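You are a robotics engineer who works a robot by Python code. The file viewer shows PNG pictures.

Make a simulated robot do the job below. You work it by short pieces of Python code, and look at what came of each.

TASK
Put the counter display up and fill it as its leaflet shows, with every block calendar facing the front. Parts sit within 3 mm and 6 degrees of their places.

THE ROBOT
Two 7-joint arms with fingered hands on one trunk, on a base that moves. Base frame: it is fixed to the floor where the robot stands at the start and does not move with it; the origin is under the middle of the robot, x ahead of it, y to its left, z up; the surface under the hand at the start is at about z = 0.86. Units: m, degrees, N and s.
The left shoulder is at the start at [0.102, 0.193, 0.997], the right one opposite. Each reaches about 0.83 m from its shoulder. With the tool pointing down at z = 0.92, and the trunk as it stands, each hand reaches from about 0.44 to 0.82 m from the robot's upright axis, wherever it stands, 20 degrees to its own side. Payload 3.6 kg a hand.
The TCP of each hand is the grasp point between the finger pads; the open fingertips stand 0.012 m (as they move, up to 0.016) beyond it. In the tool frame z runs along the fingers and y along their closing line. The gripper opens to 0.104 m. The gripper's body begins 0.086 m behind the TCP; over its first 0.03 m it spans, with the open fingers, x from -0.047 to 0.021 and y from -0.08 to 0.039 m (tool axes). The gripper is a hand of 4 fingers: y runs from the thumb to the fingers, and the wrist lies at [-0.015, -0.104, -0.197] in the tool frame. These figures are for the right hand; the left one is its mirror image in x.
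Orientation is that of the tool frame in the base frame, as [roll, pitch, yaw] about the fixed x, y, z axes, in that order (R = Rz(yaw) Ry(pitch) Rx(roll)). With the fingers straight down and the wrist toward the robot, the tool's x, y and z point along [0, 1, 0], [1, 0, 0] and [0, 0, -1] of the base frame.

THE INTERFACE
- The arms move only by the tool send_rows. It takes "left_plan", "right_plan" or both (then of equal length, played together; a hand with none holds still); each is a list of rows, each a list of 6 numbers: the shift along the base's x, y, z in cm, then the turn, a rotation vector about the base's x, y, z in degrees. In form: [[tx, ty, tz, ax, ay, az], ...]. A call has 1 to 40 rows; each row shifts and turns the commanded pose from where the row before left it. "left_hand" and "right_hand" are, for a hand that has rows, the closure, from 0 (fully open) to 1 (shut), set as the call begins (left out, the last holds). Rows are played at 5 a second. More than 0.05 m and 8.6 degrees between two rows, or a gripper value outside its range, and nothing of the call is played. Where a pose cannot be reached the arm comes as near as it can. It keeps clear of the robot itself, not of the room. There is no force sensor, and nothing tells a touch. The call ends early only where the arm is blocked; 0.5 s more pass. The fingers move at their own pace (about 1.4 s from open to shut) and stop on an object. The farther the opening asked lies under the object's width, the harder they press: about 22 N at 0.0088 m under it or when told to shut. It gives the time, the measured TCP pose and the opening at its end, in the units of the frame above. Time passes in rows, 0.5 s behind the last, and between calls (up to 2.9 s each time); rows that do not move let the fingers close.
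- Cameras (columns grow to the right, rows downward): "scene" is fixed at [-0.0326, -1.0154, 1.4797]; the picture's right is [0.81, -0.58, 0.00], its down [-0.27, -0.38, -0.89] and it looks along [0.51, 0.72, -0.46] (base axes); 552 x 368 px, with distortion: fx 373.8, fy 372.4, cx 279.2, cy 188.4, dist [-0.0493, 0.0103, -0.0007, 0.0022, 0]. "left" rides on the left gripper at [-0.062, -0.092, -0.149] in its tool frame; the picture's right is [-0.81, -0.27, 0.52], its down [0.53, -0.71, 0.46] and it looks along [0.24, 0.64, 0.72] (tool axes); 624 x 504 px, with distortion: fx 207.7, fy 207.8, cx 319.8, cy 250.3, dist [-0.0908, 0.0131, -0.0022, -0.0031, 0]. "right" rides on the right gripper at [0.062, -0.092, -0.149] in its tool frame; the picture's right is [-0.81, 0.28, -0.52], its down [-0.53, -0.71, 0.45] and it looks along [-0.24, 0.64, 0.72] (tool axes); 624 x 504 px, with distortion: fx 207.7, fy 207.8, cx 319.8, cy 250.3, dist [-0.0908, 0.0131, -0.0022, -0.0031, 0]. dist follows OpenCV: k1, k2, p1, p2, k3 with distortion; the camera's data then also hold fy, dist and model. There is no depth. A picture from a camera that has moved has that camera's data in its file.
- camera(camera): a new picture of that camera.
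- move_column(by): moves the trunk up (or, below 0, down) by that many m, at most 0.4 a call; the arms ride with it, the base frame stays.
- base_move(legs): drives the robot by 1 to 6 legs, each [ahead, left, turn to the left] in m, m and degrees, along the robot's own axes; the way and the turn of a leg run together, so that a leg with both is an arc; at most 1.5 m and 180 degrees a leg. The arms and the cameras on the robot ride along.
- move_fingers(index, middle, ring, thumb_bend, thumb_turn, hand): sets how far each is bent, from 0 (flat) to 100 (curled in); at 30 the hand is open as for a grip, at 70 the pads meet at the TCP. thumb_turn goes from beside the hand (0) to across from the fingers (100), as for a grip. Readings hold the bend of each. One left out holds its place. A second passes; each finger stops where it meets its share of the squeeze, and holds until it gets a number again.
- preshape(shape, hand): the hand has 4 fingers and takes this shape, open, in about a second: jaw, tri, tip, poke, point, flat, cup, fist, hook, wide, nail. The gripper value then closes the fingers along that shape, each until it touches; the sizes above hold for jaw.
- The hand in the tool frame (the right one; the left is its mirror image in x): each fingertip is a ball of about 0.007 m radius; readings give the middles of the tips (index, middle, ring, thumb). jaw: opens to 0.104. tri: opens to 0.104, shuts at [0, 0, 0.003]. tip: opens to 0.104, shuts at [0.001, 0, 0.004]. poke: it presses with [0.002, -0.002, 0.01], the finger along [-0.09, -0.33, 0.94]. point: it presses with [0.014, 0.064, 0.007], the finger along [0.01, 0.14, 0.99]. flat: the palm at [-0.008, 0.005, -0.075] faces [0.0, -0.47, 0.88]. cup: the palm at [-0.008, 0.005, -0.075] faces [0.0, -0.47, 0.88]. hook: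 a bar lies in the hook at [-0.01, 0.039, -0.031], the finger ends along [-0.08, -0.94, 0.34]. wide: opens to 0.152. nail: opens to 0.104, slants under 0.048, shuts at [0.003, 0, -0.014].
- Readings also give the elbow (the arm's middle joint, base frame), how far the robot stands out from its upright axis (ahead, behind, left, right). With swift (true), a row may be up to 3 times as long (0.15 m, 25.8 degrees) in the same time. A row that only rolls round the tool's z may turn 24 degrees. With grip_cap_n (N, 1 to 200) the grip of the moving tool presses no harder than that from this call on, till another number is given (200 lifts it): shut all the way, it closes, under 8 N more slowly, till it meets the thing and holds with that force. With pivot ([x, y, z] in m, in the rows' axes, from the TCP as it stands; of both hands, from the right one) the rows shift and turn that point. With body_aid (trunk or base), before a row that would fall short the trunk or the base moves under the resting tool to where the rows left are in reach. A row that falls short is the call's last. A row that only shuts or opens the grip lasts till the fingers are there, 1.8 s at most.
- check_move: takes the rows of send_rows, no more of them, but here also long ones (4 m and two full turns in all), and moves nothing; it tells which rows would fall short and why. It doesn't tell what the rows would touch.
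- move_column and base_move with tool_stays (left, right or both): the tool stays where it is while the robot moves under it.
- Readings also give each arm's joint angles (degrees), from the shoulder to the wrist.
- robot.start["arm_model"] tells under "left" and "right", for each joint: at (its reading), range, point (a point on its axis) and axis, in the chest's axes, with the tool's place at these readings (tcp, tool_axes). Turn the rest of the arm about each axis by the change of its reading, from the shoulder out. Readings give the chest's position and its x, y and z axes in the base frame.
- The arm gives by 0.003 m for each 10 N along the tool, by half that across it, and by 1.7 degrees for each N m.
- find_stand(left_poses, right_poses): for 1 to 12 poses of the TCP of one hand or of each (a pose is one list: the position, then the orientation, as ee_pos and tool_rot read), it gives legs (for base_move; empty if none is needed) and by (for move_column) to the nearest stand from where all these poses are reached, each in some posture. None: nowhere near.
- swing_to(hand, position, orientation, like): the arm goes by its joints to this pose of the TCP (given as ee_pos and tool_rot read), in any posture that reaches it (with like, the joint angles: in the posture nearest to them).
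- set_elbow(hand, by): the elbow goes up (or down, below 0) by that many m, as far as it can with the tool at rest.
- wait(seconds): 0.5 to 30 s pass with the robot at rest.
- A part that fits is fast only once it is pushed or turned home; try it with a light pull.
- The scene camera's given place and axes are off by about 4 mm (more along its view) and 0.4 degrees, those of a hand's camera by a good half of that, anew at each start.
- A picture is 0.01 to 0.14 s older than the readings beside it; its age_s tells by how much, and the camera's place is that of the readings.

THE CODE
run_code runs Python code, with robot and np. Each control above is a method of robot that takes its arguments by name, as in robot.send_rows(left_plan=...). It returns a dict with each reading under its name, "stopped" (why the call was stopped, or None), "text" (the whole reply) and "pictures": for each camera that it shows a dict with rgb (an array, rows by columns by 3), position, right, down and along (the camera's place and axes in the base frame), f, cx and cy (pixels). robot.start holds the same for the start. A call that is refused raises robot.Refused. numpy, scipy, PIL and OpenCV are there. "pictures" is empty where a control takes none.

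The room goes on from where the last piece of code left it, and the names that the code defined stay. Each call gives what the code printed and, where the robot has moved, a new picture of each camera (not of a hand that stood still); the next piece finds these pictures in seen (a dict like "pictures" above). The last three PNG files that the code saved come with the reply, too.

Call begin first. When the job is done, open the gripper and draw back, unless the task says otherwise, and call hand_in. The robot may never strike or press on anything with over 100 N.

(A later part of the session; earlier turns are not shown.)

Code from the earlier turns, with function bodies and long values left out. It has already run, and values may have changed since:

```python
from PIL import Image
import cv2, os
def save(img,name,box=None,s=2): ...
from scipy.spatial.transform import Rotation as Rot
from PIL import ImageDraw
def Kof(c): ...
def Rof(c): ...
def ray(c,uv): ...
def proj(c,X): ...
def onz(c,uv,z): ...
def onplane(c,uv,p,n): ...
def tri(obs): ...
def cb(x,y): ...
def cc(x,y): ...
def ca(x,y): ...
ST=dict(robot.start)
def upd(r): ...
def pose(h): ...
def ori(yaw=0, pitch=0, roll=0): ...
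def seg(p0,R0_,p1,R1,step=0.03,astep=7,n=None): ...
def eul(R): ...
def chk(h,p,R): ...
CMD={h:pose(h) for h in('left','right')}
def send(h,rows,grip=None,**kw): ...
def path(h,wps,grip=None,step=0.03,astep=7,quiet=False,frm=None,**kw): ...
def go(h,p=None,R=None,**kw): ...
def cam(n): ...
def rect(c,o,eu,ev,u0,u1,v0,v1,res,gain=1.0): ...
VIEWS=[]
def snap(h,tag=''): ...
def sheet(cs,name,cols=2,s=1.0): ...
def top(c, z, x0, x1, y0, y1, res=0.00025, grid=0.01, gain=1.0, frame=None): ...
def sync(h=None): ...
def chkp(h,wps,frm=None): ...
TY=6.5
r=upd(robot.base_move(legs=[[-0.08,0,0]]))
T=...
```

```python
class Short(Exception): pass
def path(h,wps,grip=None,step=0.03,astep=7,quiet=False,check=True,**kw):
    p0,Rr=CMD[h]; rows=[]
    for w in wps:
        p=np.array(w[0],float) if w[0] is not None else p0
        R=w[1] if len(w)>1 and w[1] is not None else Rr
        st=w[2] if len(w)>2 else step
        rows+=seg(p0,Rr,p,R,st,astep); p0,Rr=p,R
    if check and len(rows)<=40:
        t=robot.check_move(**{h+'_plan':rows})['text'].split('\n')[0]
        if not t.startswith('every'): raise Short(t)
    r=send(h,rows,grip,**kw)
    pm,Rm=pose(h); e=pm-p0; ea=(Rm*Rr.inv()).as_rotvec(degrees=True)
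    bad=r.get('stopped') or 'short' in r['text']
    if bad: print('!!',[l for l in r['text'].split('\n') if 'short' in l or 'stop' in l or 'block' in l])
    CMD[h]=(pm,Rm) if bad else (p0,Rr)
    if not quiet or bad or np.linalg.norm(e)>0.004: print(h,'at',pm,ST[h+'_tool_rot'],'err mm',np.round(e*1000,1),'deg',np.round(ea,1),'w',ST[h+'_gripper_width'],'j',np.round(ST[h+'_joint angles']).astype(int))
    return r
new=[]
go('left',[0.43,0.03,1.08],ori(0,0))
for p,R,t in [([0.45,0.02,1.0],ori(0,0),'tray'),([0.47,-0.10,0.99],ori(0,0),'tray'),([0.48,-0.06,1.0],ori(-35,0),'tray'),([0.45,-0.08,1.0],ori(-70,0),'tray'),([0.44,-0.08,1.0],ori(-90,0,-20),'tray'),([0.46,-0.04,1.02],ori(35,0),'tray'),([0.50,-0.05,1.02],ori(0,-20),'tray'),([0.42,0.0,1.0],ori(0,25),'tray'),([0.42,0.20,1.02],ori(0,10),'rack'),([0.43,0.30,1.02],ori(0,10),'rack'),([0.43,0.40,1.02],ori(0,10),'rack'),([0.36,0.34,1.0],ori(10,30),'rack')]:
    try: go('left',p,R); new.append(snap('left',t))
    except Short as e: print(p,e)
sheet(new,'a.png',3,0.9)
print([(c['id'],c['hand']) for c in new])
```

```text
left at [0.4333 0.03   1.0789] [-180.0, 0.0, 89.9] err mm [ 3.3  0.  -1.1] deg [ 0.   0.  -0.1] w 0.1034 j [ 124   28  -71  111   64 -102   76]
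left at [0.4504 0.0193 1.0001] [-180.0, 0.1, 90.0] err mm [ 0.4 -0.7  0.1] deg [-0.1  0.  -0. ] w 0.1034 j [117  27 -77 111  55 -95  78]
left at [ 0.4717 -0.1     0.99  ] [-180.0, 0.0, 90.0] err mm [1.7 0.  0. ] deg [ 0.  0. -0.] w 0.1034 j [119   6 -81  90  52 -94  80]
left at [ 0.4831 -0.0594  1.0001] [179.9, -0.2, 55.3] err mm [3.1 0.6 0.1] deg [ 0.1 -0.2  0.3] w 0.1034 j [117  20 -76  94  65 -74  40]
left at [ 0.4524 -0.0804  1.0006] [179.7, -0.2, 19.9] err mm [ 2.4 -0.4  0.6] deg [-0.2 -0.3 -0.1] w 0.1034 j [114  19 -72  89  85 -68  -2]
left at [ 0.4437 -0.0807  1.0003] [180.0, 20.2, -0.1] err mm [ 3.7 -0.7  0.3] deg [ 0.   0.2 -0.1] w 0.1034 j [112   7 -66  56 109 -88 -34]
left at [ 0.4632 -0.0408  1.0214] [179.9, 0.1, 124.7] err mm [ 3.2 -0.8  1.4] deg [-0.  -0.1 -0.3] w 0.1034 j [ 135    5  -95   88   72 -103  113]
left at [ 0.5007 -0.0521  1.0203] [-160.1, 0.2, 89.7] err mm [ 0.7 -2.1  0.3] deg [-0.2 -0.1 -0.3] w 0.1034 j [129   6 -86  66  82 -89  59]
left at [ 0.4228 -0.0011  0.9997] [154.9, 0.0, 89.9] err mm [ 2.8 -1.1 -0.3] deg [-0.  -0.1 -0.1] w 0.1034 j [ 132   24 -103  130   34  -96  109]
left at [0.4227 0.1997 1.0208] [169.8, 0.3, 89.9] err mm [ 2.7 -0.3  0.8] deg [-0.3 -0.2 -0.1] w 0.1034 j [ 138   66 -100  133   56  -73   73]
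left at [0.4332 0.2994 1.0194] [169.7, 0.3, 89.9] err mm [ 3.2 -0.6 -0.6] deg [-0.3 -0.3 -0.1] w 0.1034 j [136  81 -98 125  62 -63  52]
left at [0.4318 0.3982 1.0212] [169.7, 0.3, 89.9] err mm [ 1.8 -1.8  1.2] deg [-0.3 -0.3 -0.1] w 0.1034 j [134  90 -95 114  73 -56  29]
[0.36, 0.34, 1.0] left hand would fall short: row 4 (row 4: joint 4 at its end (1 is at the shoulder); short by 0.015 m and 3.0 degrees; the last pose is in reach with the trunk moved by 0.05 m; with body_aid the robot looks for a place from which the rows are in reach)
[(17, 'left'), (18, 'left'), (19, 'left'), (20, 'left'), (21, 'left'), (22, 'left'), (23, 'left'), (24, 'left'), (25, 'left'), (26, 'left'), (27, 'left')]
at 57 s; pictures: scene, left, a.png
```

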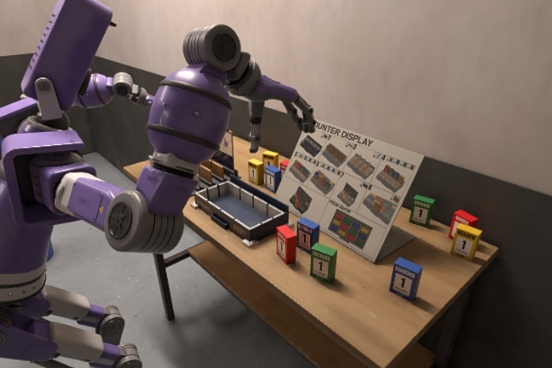

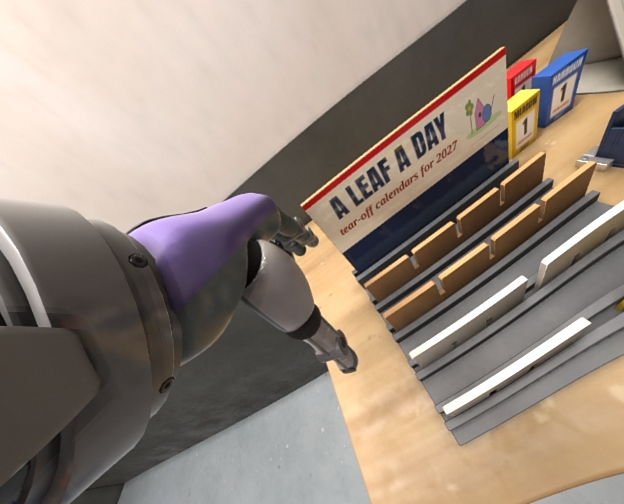

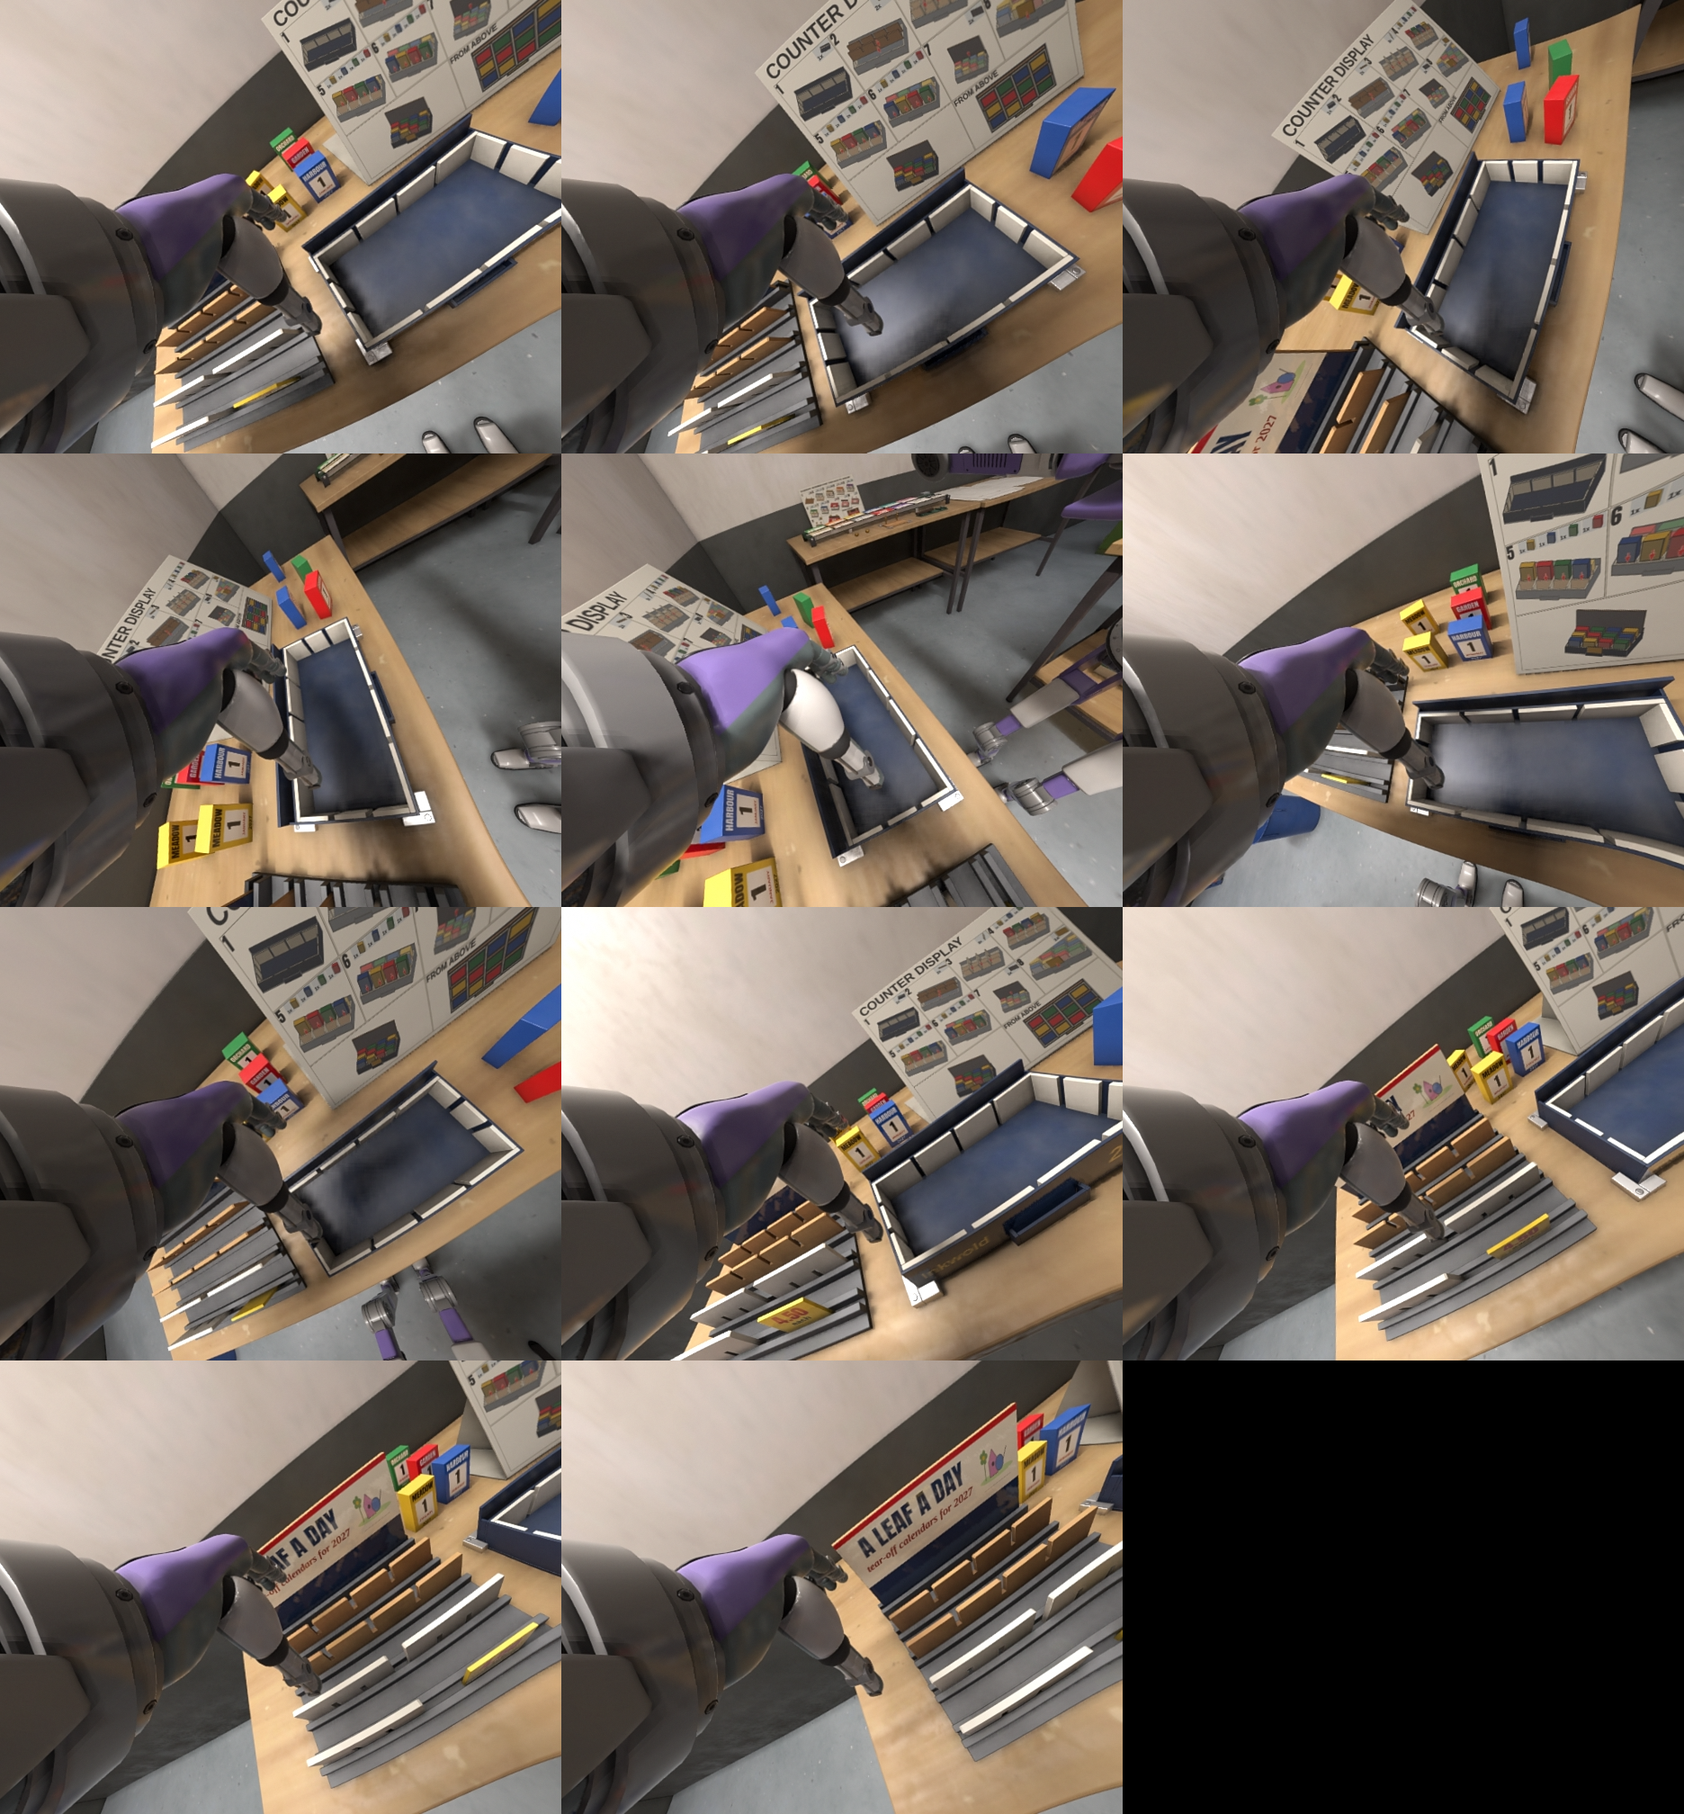

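```python
from scipy.optimize import least_squares
from scipy.ndimage import map_coordinates, gaussian_filter
def polymask(pts,dil=4):
    m=np.zeros((504,624),np.uint8); cv2.fillPoly(m,[np.array(pts,np.int32)],1); return cv2.dilate(m,np.ones((2*dil+1,)*2,np.uint8))>0
MASK={'right':polymask([(281,365),(290,345),(320,318),(328,285),(345,262),(320,250),(325,232),(362,208),(380,197),(440,212),(505,238),(545,222),(624,210),(624,504),(520,504),(465,400),(450,365),(415,340),(395,310),(345,340),(325,362),(295,378)]),
'left':polymask([(358,365),(350,342),(320,312),(311,285),(294,258),(320,245),(312,228),(277,205),(259,192),(200,207),(130,230),(90,212),(0,198),(0,504),(60,504),(150,420),(186,365),(215,345),(242,305),(290,336),(315,355),(345,376)])}
CAL={'left':np.zeros(6),'right':np.zeros(6),'scene':np.zeros(6)}
def corr(c,d=None,w=None):
    """d: mount correction in camera axes (mm,deg); w: extra world shift (mm) and turn (deg) about the camera"""
    if d is None: d=CAL[c['hand']]
    R=Rof(c); pos=c['position']+R.T@d[:3]*1e-3; R=Rot.from_rotvec(d[3:],degrees=True).as_matrix().T@R
    if w is not None:
        Q=Rot.from_rotvec(w[3:],degrees=True).as_matrix(); pv=pivot_of(c)
        pos=pv+Q@(pos-pv)+w[:3]*1e-3; R=R@Q.T
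    o=dict(c); o['position']=pos; o['right'],o['down'],o['along']=R; return o
def pivot_of(c): return c['tcp'] if 'tcp' in c else c['position']+0.18*np.array(c['along'])
def gray(c):
    if 'g' not in c: c['g']=gaussian_filter(((c['rgb'].astype(float)/255)**2.2).mean(2),0.5)
    return c['g']
def findedges(c,cc_,X,Tn,Nn,rng=4,minc=0.25,mask=True,img=None):
    """X points, Tn tangents, Nn 3D direction from bright to dark. returns idx, found uv, normal"""
    g=gray(c) if img is None else img
    uv=proj(cc_,X); t=proj(cc_,X+Tn*1e-4)-uv; t/=np.linalg.norm(t,axis=1)[:,None]; n=np.stack([-t[:,1],t[:,0]],1)
    dn=proj(cc_,X+Nn*1e-4)-uv; n*=np.sign((n*dn).sum(1))[:,None]
    Y=(X-cc_['position'])@Rof(cc_).T
    H,W=g.shape
    ok=(Y[:,2]>0.02)&(np.hypot(Y[:,0],Y[:,1])<2.3*Y[:,2])&(uv[:,0]>rng+2)&(uv[:,0]<W-3-rng)&(uv[:,1]>rng+2)&(uv[:,1]<H-3-rng)
    mk=MASK.get(c['hand']) if mask is True else mask
    if mk is not None and mk is not False: ok&=~mk[np.clip(uv[:,1].astype(int),0,H-1),np.clip(uv[:,0].astype(int),0,W-1)]
    s=np.arange(-rng-1,rng+1.01,0.25); idx=np.where(ok)[0]
    if len(idx)==0: return idx,np.zeros((0,2)),np.zeros((0,2))
    Pp=uv[idx,None,:]+s[None,:,None]*n[idx,None,:]
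    pr=sum(map_coordinates(g,[Pp[...,1]+k*t[idx,None,1],Pp[...,0]+k*t[idx,None,0]],order=3 if False else 1,mode='nearest') for k in(-0.5,0,0.5))/3
    from scipy.ndimage import gaussian_filter1d
    gr=-gaussian_filter1d(pr,2.0,axis=1,order=1,mode='nearest')
    gr2=gr[:,4:-4]; k=gr2.argmax(1)+4; r=np.arange(len(idx))
    a,b,cq=gr[r,k-1],gr[r,k],gr[r,k+1]; off=0.5*(a-cq)/(a-2*b+cq-1e-12)
    hi=pr[r,np.clip(k-5,0,len(s)-1)]; lo=pr[r,np.clip(k+5,0,len(s)-1)]
    good=(b>=a)&(b>=cq)&((hi-lo)/(hi+lo+0.01)>minc)
    sf=s[k]+0.25*np.clip(off,-1,1)
    return idx[good],(uv[idx]+sf[:,None]*n[idx])[good],n[idx][good]
# tray: cx,cy,z (mm),yaw, half inner u, half inner v, lining t, slot w, pitch v, half pitch u
TP=np.array([441.,-127.5,910,6.5,59,136,4.2,7.5,69.5,20.5])
def trayedges(q):
    cx,cy,z,yaw,a,b,t,w,pv,pu=q; E=[]
    def add(p0,p1,nn,n): 
        for f in (np.arange(n)+0.5)/n: E.append([p0[0]+(p1[0]-p0[0])*f,p0[1]+(p1[1]-p0[1])*f,*(np.sign(np.array(p1)-p0)),*nn])
    for s in(1,-1):
        vb=[-b,-pv-w/2,-pv+w/2,-w/2,w/2,pv-w/2,pv+w/2,b]
        for i in range(4):
            add((s*(a+t),vb[2*i]+3),(s*(a+t),vb[2*i+1]-3),(s,0),6); add((s*a,vb[2*i]+3),(s*a,vb[2*i+1]-3),(-s,0),6)
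        for i in range(1,7): add((s*(a+0.3*t),vb[i]),(s*(a+0.7*t),vb[i]),(0,1 if i%2 else -1),2)
        ub=[-a,-pu-w/2,-pu+w/2,pu-w/2,pu+w/2,a]
        for i in range(3):
            add((ub[2*i]+3,s*(b+t)),(ub[2*i+1]-3,s*(b+t)),(0,s),5); add((ub[2*i]+3,s*b),(ub[2*i+1]-3,s*b),(0,-s),5)
        for i in range(1,5): add((ub[i],s*(b+0.3*t)),(ub[i],s*(b+0.7*t)),(1 if i%2 else -1,0),2)
    E=np.array(E); cs,sn=np.cos(np.radians(yaw)),np.sin(np.radians(yaw)); M=np.array([[cs,sn,0],[-sn,cs,0]])
    return (E[:,:2]@M+[cx,cy,z])*1e-3,E[:,2:4]@M,E[:,4:6]@M
TV=[c for c in VIEWS if c['tag']=='tray' or c['id'] in(0,4)]
W={c['id']:np.zeros(6) for c in TV}
import time; t0=time.time()
X,Tn,Nn=trayedges(TP)
for c in TV:
    w=np.zeros(6)
    for rng in(5,3,2,1.5):
        idx,uv,n=findedges(c,corr(c,None,w),X,Tn,Nn,rng)
        f=lambda w:np.r_[((proj(corr(c,None,w),X[idx])-uv)*n).sum(1),w[:3]/5,w[3:]/1]
        s=least_squares(f,w,loss='soft_l1',f_scale=0.4); w=s.x
    W[c['id']]=w; print(c['id'],c['hand'],len(idx),np.round(w,2),round(np.median(np.abs(s.fun[:-6])),2))
print(time.time()-t0)
```

```text
0 right 186 [ 0.45  0.64 -4.47 -0.28  0.25 -0.17] 0.37
4 left 101 [  0.    -1.47 -13.16  -0.69   0.08  -0.23] 0.13
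5 right 155 [ 2.46  0.22 -1.82  0.05  0.8  -0.1 ] 0.27
6 right 171 [ 1.31  1.19 -1.7  -0.54  1.   -0.13] 0.25
7 right 168 [ 1.08  3.   -3.01  0.09  0.87 -0.3 ] 0.18
8 right 191 [ 0.2   1.45  0.7  -0.1   0.82  0.21] 0.2
9 right 114 [ 0.37  2.34 -4.42 -0.45  0.8  -0.33] 0.23
10 right 157 [-0.34  1.01 -2.26 -0.95  0.13 -0.11] 0.3
11 right 177 [-3.29  2.61 -2.79 -0.53 -1.15  0.09] 0.25
12 right 196 [ 1.67  1.47 -3.82  0.29  0.59 -0.1 ] 0.16
13 left 119 [-0.64 -0.32 -5.86 -0.34  0.45  0.12] 0.14
14 left 193 [ 1.76 -0.04 -4.89 -0.4   1.04 -0.52] 0.19
15 left 117 [ 0.25  1.92 -5.76 -0.13  0.99  0.05] 0.19
16 left 195 [ -0.88   0.86 -11.15  -0.69   0.52  -0.05] 0.19
17 left 170 [ 0.17  2.51 -6.12 -0.48  1.3  -0.12] 0.22
18 left 175 [ 0.2   1.57 -6.27  0.16  1.19 -0.01] 0.32
19 left 175 [ 1.25  1.01 -7.51 -0.33  1.09  0.11] 0.3
20 left 151 [ 0.39 -1.15 -7.63 -0.33  0.76  0.51] 0.17
21 left 110 [-18.81  -3.99   4.26   1.93  -9.59  -0.17] 0.26
22 left 129 [ -3.66   1.79 -10.81  -0.12   0.54   0.13] 0.43
23 left 164 [-4.7   1.66 -7.9  -0.29 -0.17 -0.03] 0.34
24 left 176 [ 2.56  1.71 -5.13 -0.39  0.85 -0.2 ] 0.2
2.2962827682495117
at 57 s; pictures: none, as the robot has not moved
```

```python
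from scipy.sparse import lil_matrix
W[21]=np.array([0,0,-7,0,0.8,0.])
BIAS={'left':0.,'right':0.}
def joint(views,sp=0.9,sa=0.15,its=(2.5,1.5),sig=0.6):
    global TP
    for it,rng in enumerate(its):
        X,Tn,Nn=trayedges(TP); obs=[findedges(c,corr(c,None,W[c['id']]),X,Tn,Nn,rng) for c in views]
        x0=np.r_[TP,CAL['left'],CAL['right'],BIAS['left'],BIAS['right'],np.concatenate([W[c['id']] for c in views])]
        def f(x):
            X=trayedges(x[:10])[0]; D={'left':x[10:16],'right':x[16:22]}; B={'left':x[22],'right':x[23]}; r=[]
            for i,(c,(idx,uv,n)) in enumerate(zip(views,obs)):
                w=x[24+6*i:30+6*i]; e=((proj(corr(c,D[c['hand']],w),X[idx])-uv)*n).sum(1)+B[c['hand']]
                e=np.sign(e)*np.sqrt(0.3**2*np.log1p((e/0.3)**2))
                r+=[e/sig,w[:3]/sp,w[3:]/sa]
            r+=[x[10:13]/4,x[13:16]/0.4,x[16:19]/4,x[19:22]/0.4]
            return np.concatenate(r)
        m=len(f(x0)); S=lil_matrix((m,len(x0)),dtype=int); S[:,:24]=1; k=0
        for i,o in enumerate(obs): S[k:k+len(o[0])+6,24+6*i:30+6*i]=1; k+=len(o[0])+6
        s=least_squares(f,x0,jac_sparsity=S,x_scale='jac',max_nfev=30,diff_step=None,tr_options=dict(atol=1e-10,btol=1e-10,maxiter=1000)); x=s.x
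        TP=x[:10].copy(); CAL['left']=x[10:16].copy(); CAL['right']=x[16:22].copy(); BIAS['left'],BIAS['right']=x[22:24]
        for i,c in enumerate(views): W[c['id']]=x[24+6*i:30+6*i].copy()
    J=s.jac.toarray(); sd=np.sqrt(np.diag(np.linalg.inv(J.T@J)))
    print('TP',TP,'\nsd',sd[:10]); print('L',CAL['left'],sd[10:16]); print('R',CAL['right'],sd[16:22]); print(BIAS,s.cost)
    for c,o in zip(views,obs): print(c['id'],c['hand'],len(o[0]),np.round(W[c['id']],2))
t0=time.time(); joint(TV,its=(2.5,2,1.5)); print(time.time()-t0)
```

```text
TP [ 444.8743 -127.946   910.3319    6.5906   60.2854  137.1884    4.4121    7.9997   69.9795   21.0079] 
sd [0.3912 0.4157 0.9069 0.1148 0.1458 0.318  0.0803 0.0984 0.1657 0.0663]
L [-0.3331  0.7175  3.2079 -0.2051  0.0882 -0.099 ] [0.6397 0.6816 0.8326 0.0826 0.0844 0.0906]
R [ 0.4707 -2.7859  0.0778  0.032   0.2263 -0.0092] [0.8153 0.7136 0.8829 0.0954 0.0909 0.0996]
{'left': np.float64(0.07975705238531078), 'right': np.float64(0.03852983909080903)} 105.88491043687931
0 right 185 [-0.17 -0.54 -0.06 -0.05  0.03 -0.01]
4 left 101 [-0.03 -0.33 -0.07 -0.01 -0.01 -0.06]
5 right 154 [ 0.92 -1.05  0.84 -0.09 -0.13 -0.11]
6 right 168 [-0.07 -0.23  0.31 -0.05  0.01  0.02]
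7 right 168 [ 0.22  0.16 -0.38 -0.01  0.   -0.22]
8 right 191 [-0.45 -0.97  1.35 -0.13  0.15  0.3 ]
9 right 118 [-0.33  1.44 -2.72  0.08  0.04 -0.  ]
10 right 157 [ 0.54  0.77  0.5  -0.03 -0.05 -0.02]
11 right 176 [ 0.24  0.25 -0.61  0.07 -0.08  0.04]
12 right 196 [ 0.09  0.05  0.42  0.02 -0.01 -0.02]
13 left 119 [ 0.23  0.49  1.04  0.03 -0.02 -0.02]
14 left 193 [-0.14 -0.3   1.71 -0.02  0.11 -0.42]
15 left 119 [ 0.2  -0.04  1.03 -0.08 -0.06 -0.01]
16 left 196 [-0.49  0.9  -0.58  0.07 -0.03  0.05]
17 left 169 [-0.47  0.61  1.32  0.04  0.02 -0.04]
18 left 175 [ 0.45 -0.06  0.08  0.03 -0.   -0.06]
19 left 175 [ 0.67 -0.05  0.02  0.02 -0.01  0.12]
20 left 149 [ 0.05 -0.81 -0.47 -0.04 -0.01  0.46]
21 left 119 [-1.    0.52  0.14  0.03  0.04 -0.06]
22 left 133 [-1.16 -0.46 -3.46  0.13  0.08  0.12]
23 left 164 [-0.06 -0.19 -0.18 -0.01 -0.02 -0.1 ]
24 left 176 [ 0.76 -0.16 -0.23 -0.01 -0.   -0.05]
8.972439289093018
at 57 s; pictures: none, as the robot has not moved
```

```python
def C(i):
    c=VIEWS[i] if isinstance(i,(int,np.integer)) else i
    return corr(c,None,W.get(c.get('id')))
TF=(TP[0]*1e-3,TP[1]*1e-3,TP[3])
for i,n in((25,'a'),(26,'b'),(27,'c')):
    Image.fromarray(top(C(i),0.910,-0.13,0.13,0.18,0.54,frame=TF)).save(n+'.png')
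```

```text
at 57 s; pictures: a.png, b.png, c.png
```

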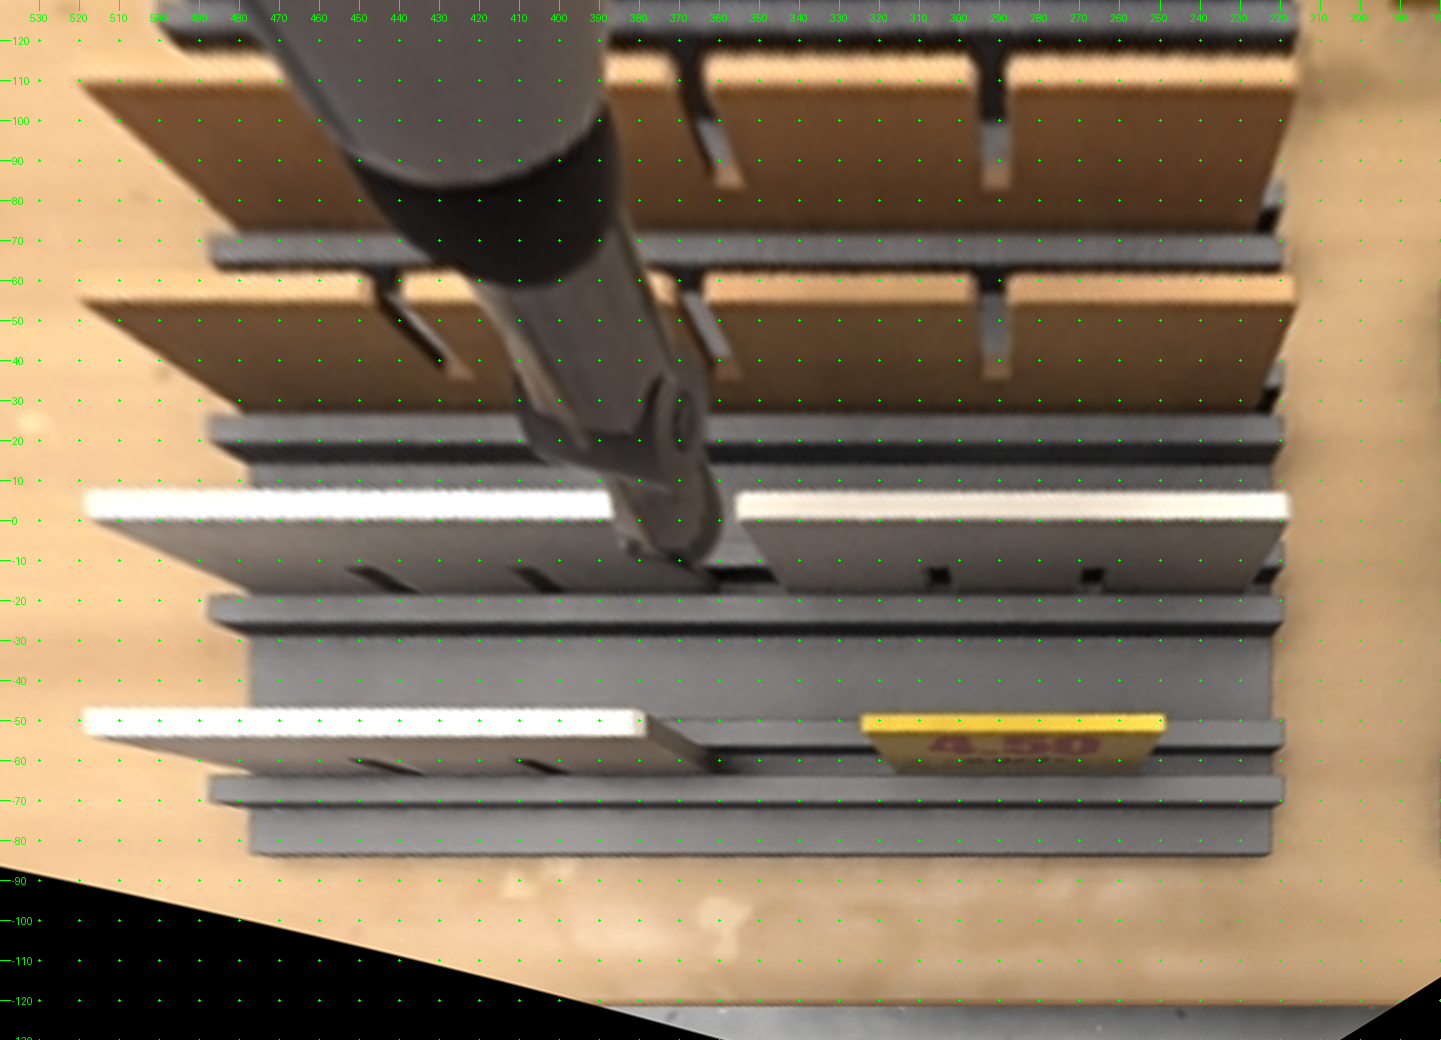

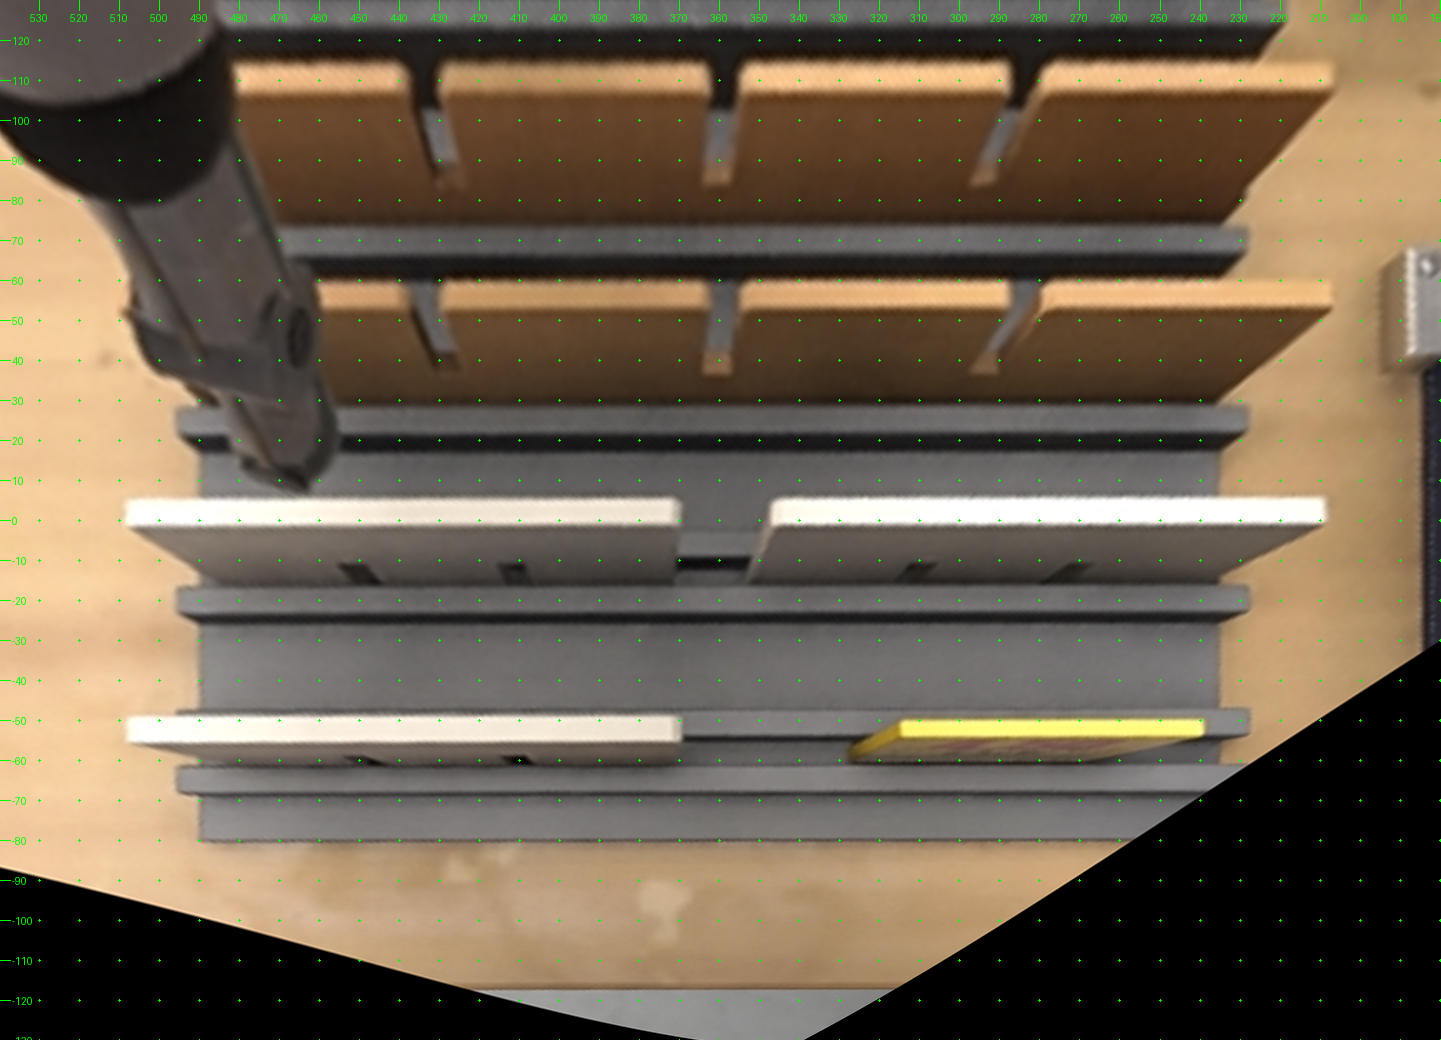

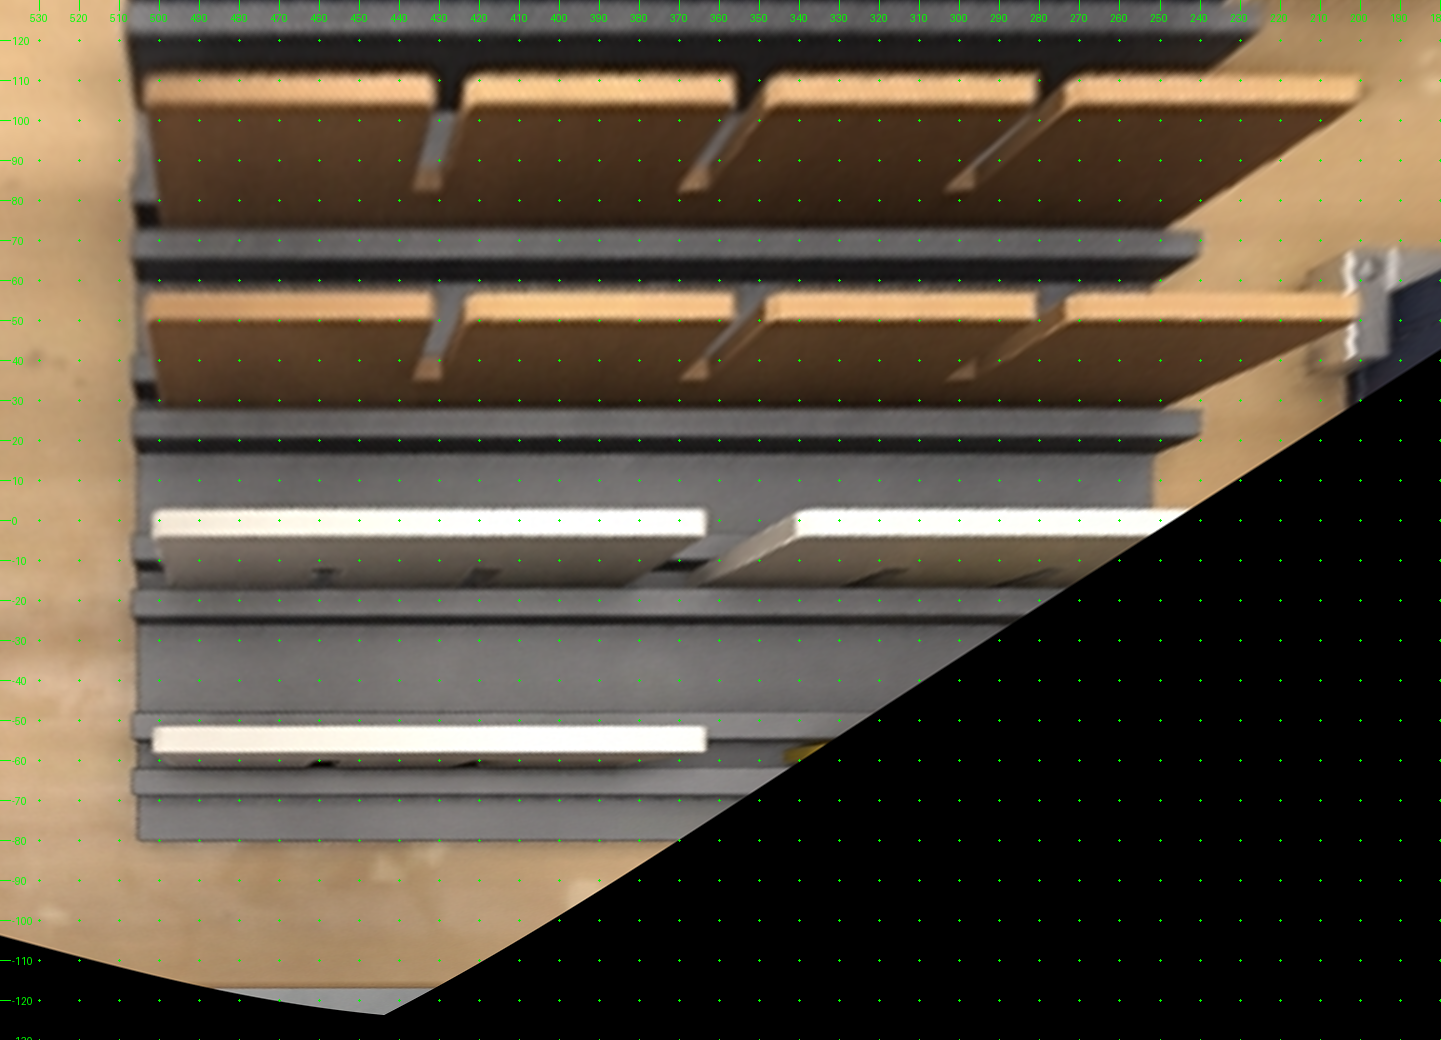

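```python
def t2w(u,v,z):
    a=np.radians(TP[3]); return np.array([TP[0]+u*np.cos(a)-v*np.sin(a),TP[1]+u*np.sin(a)+v*np.cos(a),z])*1e-3
def w2t(p):
    a=np.radians(TP[3]); d=np.array(p)*1e3-[TP[0],TP[1],0]; return np.array([d[0]*np.cos(a)+d[1]*np.sin(a),-d[0]*np.sin(a)+d[1]*np.cos(a),d[2]])
def barE(u,vb,t,z,n=5):
    E=[]
    for i in range(len(vb)//2):
        v0,v1=vb[2*i],vb[2*i+1]
        for s in(1,-1):
            for f in (np.arange(n)+0.5)/n: E.append([u+s*t/2,v0+3+(v1-v0-6)*f,z,0,1,0,s,0,0])
        for f in(-0.2,0,0.2): E+= [[u+f*t,v0,z,1,0,0,0,-1,0],[u+f*t,v1,z,1,0,0,0,1,0]]
    return E
def toW(E,dyaw=0,piv=(0,360)):
    E=np.array(E,float); Q=Rot.from_euler('z',dyaw,degrees=True).as_matrix(); M=Rot.from_euler('z',TP[3],degrees=True).as_matrix()
    pv=np.array([piv[0],piv[1],0]); X=(E[:,:3]-pv)@Q.T+pv
    return (X@M.T+[TP[0],TP[1],0])*1e-3,E[:,3:6]@(M@Q).T,E[:,6:9]@(M@Q).T
names='dyaw zl zc zp Ll tl wl Lc tc Lp tp uA vA uB vB u1 v1 u2 v2 u3 v3 up vp'.split()
c26=w2t(C(26)['position']); k=70/75.5
def sc(u,v): return c26[:2]+(np.array([u,v])-c26[:2])*k
RP=np.r_[0,927.5,927.5,927.5,280,6,8,128,6,70,4,sc(110.5,358.5),sc(56.5,358.5),sc(2.5,278),sc(2,439),sc(-52,439),sc(-52,277)]
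def rackedges(q):
    d=dict(zip(names,q)); E=[]
    for n in'AB':
        v=d['v'+n]; w=d['wl']/2; L=d['Ll']/2
        E+=barE(d['u'+n],v+np.array([-L,-70-w,-70+w,-w,w,70-w,70+w,L]),d['tl'],d['zl'],4)
    for n in'123': E+=barE(d['u'+n],d['v'+n]+np.array([-.5,.5])*d['Lc'],d['tc'],d['zc'],8)
    E+=barE(d['up'],d['vp']+np.array([-.5,.5])*d['Lp'],d['tp'],d['zp'],6)
    return toW(E,d['dyaw'])
def fitmodel(fn,q0,views,its=(3,2,1.5),usetray=True,sp=0.9,sa=0.15,sig=0.6,prior=None,minc=0.25,store=True,imgf=None):
    q=np.array(q0,float); nq=len(q); ws=[W.get(c['id'],np.zeros(6)).copy() for c in views]
    XT,TT,NT=trayedges(TP)
    for rng in its:
        X,Tn,Nn=fn(q)
        obs=[findedges(c,corr(c,None,w),X,Tn,Nn,rng,minc,img=imgf(c) if imgf else None) for c,w in zip(views,ws)]
        ob2=[findedges(c,corr(c,None,w),XT,TT,NT,min(rng,2)) if usetray else None for c,w in zip(views,ws)]
        def f(x):
            X=fn(x[:nq])[0]; r=[]
            for i,c in enumerate(views):
                w=x[nq+6*i:nq+6+6*i]; k=corr(c,None,w); idx,uv,n=obs[i]
                e=((proj(k,X[idx])-uv)*n).sum(1) if len(idx) else np.zeros(0)
                if usetray and len(ob2[i][0]):
                    idx,uv,n=ob2[i]; e=np.r_[e,((proj(k,XT[idx])-uv)*n).sum(1)]
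                e=e+0.06; e=np.sign(e)*np.sqrt(0.09*np.log1p((e/0.3)**2)); r+=[e/sig,w[:3]/sp,w[3:]/sa]
            r.append((x[:nq]-q0)/(prior if prior is not None else 20))
            return np.concatenate(r)
        s=least_squares(f,np.r_[q,np.concatenate(ws)],x_scale='jac',max_nfev=20); q=s.x[:nq]; ws=[s.x[nq+6*i:nq+6+6*i] for i in range(len(views))]
    sd=np.sqrt(np.diag(np.linalg.inv(s.jac.T@s.jac)))[:nq]
    if store:
        for c,w in zip(views,ws): W[c['id']]=w
    return q,sd,[(c['id'],len(o[0]),np.round(w,1).tolist()) for c,o,w in zip(views,obs,ws)]
RP,sd,info=fitmodel(rackedges,RP,[VIEWS[i] for i in(25,26,27)])
RP,sd,info=fitmodel(rackedges,RP,[VIEWS[i] for i in(4,7,11,16,17,18,23,24,25,26,27)],its=(2,1.5))
for n,a,b in zip(names,RP,sd): print(n,round(a,2),'+-',round(b,2))
for i in info: print(i)
def front(c,u,v0,v1,z0,z1,res=0.00025,grid=10,gain=1.0):
    a=np.radians(TP[3]); ey=np.array([-np.sin(a),np.cos(a),0])
    im=Image.fromarray(rect(c,t2w(u,0,0),-ey,[0,0,1.],-v1*1e-3,-v0*1e-3,z0*1e-3,z1*1e-3,res,gain)); d=ImageDraw.Draw(im); r=res*1e3
    for z in np.arange(np.ceil(z0/grid)*grid,z1,grid):
        y=(z1-z)/r; d.text((2,y-5),'%d'%z,fill=(0,255,0))
        for v in np.arange(np.ceil(v0/grid)*grid,v1,grid):
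            x=(v1-v)/r; d.ellipse([x-1,y-1,x+1,y+1],fill=(0,255,0))
    for v in np.arange(np.ceil(v0/grid)*grid,v1,grid): d.text(((v1-v)/r-8,2),'%d'%v,fill=(0,255,0))
    return np.array(im)
RK=dict(zip(names,RP))
Image.fromarray(np.vstack([front(C(27),RK['uB']-3,200,520,850,950),front(C(24),RK['u1']-3,200,520,850,950),front(C(24),RK['up']-2,200,520,850,950)])).save('a.png')
Image.fromarray(front(C(27),RK['uA']+50-3,200,520,850,1070)).save('b.png')
```

```text
dyaw 0.02 +- 0.04
zl 927.15 +- 0.2
zc 927.22 +- 0.22
zp 928.18 +- 0.23
Ll 283.15 +- 0.48
tl 5.62 +- 0.09
wl 8.09 +- 0.17
Lc 128.59 +- 0.26
tc 5.81 +- 0.07
Lp 69.42 +- 0.25
tp 3.57 +- 0.12
uA 95.84 +- 0.17
vA 359.97 +- 0.21
uB 45.59 +- 0.14
vB 359.96 +- 0.2
u1 -4.77 +- 0.13
v1 284.75 +- 0.21
u2 -4.77 +- 0.14
v2 434.64 +- 0.34
u3 -55.07 +- 0.13
v3 434.44 +- 0.3
up -55.14 +- 0.12
vp 284.87 +- 0.19
(4, 145, [-0.1, -0.5, 0.1, 0.0, -0.0, -0.1])
(7, 157, [0.3, 0.2, -0.3, -0.0, 0.0, -0.2])
(11, 78, [0.3, -0.0, -0.5, 0.1, -0.1, -0.0])
(16, 97, [-0.6, 0.9, -0.4, 0.1, -0.0, 0.1])
(17, 139, [-0.5, 0.5, 1.6, 0.1, 0.0, -0.0])
(18, 100, [0.5, 0.0, 0.1, -0.0, 0.0, -0.1])
(23, 180, [-0.0, -0.2, -0.2, -0.0, -0.0, -0.1])
(24, 160, [0.7, -0.0, -0.3, -0.1, 0.0, -0.0])
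(25, 135, [-0.1, -1.3, -0.8, -0.2, 0.0, 0.0])
(26, 165, [-0.6, -0.7, -0.3, 0.0, -0.0, -0.0])
(27, 165, [1.2, -1.2, 0.3, -0.1, 0.1, -0.0])
at 57 s; pictures: a.png, b.png
```

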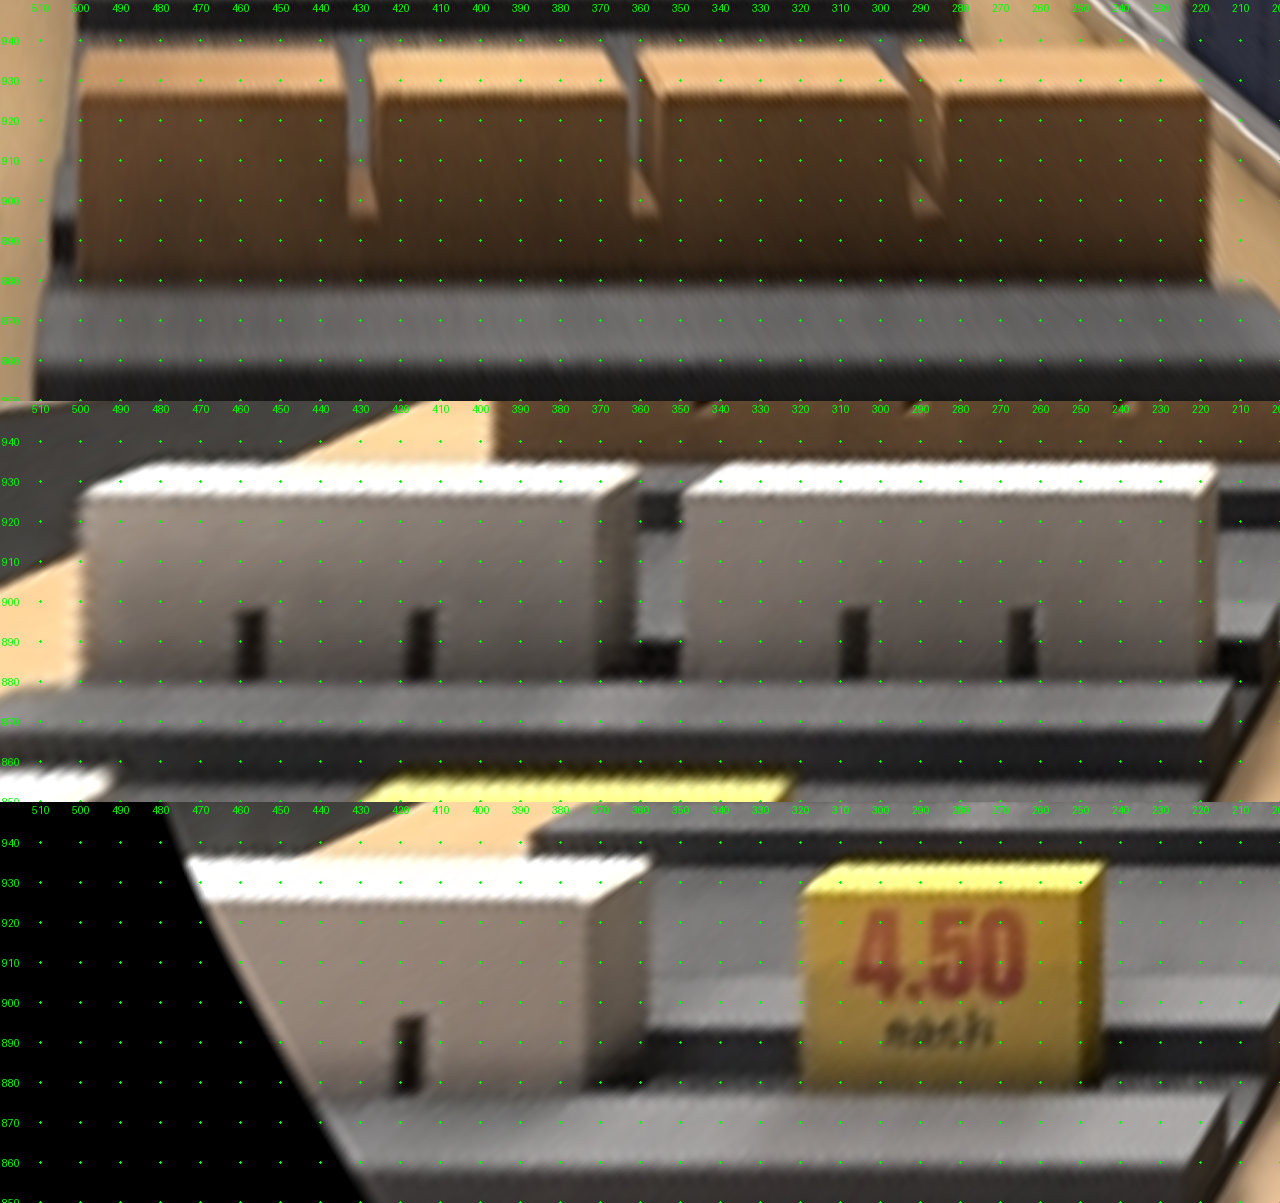

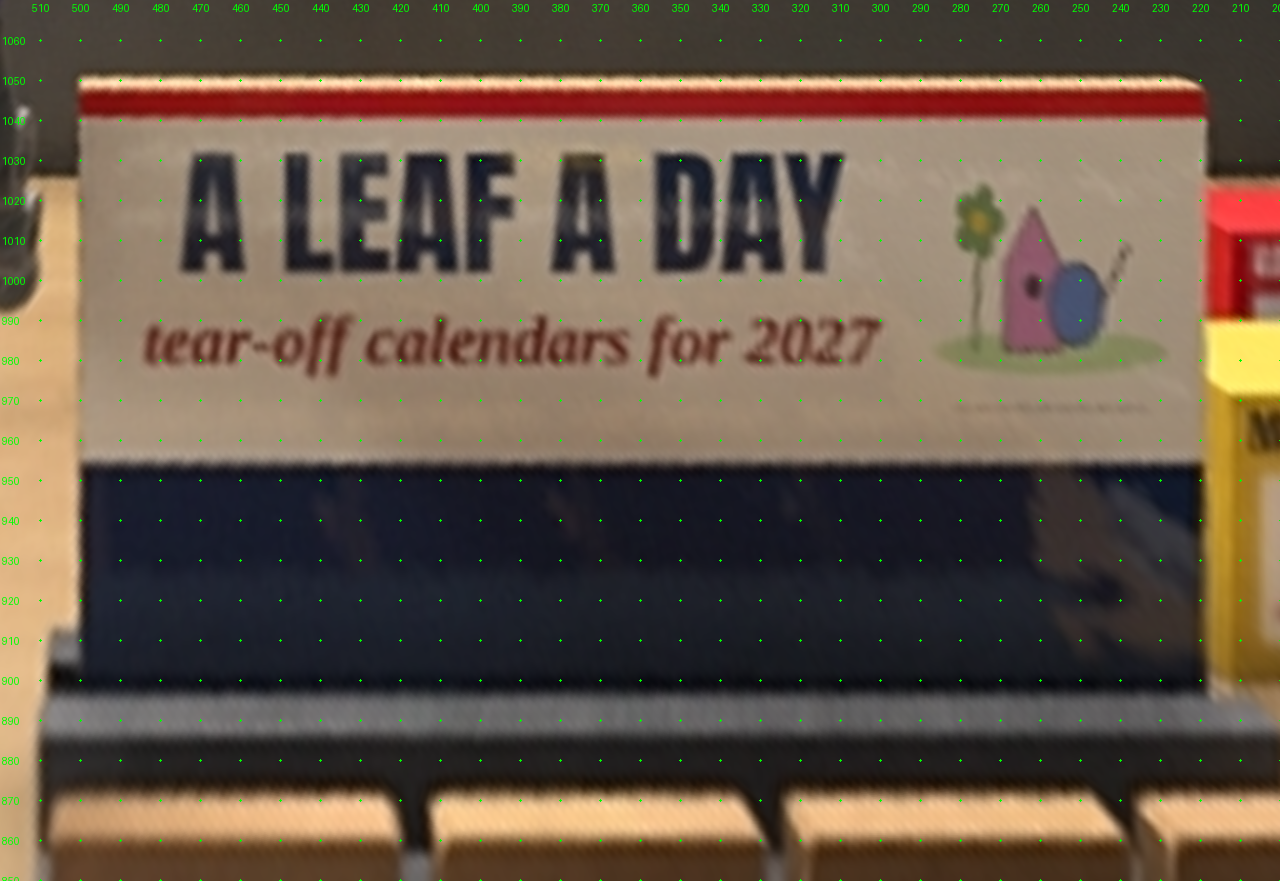

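```python
go('left',[0.42,0.30,1.06],ori(0,0),quiet=True); go('left',[0.42,0.02,1.02],ori(0,0))
path('right',[([0.40,-0.33,1.12],ori(0,10)),([0.46,-0.2,1.02],ori(15,0,20))])
def grip(h,g,**kw):
    r=send(h,[[0,0,0,0,0,0]],g,**kw); return r
def fing(h): print(h,ST[h+'_shape'],'w',ST[h+'_gripper_width'],ST[h+'_bend'],ST[h+'_fingertips'])
ims=[]
upd(robot.preshape(shape='tri',hand='left')); fing('left')
for g in(0.5,0.7,0.8,0.94):
    grip('left',g); fing('left')
    if g in(0.7,0.94): ims+=[cam('right')['rgb'],cam('left')['rgb']]
sheet(ims,'a.png',2,1.3)
```

```text
left at [0.4232 0.0181 1.0201] [179.9, 0.0, 90.2] err mm [ 3.2 -1.9  0.1] deg [ 0.  -0.1  0.2] w 0.1034 j [135  29 -92 116  67 -87  88]
right at [ 0.4612 -0.2001  1.0201] [-179.7, -20.0, 104.9] err mm [ 1.2 -0.1  0.1] deg [-0.1  0.3  0. ] w 0.1036 j [  89   57  -38  106 -100   77 -149]
left tri w 0.1021 [31.0, 30.0, 93.0, 30.0, 97.0] [[-0.0078, 0.0578, 0.0041], [0.0099, 0.0583, 0.0046], [0.0252, -0.007, -0.053], [-0.0003, -0.0603, 0.0025]]
left tri w 0.0513 [50.0, 50.0, 95.0, 50.0, 100.0] [[-0.0085, 0.0331, 0.0039], [0.0083, 0.0326, 0.0039], [0.0256, -0.0076, -0.0549], [0.0, -0.033, 0.0032]]
left tri w 0.0314 [58.0, 59.0, 95.0, 58.0, 100.0] [[-0.0097, 0.0223, 0.0044], [0.0091, 0.0221, 0.0046], [0.0256, -0.0076, -0.0549], [0.0007, -0.0232, 0.0033]]
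left tri w 0.0229 [62.0, 62.0, 95.0, 61.0, 100.0] [[-0.0089, 0.0171, 0.004], [0.009, 0.0162, 0.004], [0.0256, -0.0076, -0.0549], [-0.0008, -0.0183, 0.0023]]
left tri w 0.0075 [70.0, 71.0, 97.0, 67.0, 100.0] [[-0.0077, 0.0065, 0.0029], [0.0089, 0.0073, 0.0016], [0.0257, -0.007, -0.0577], [0.0001, -0.0047, 0.0004]]
at 70 s; pictures: scene, right, left, a.png
```

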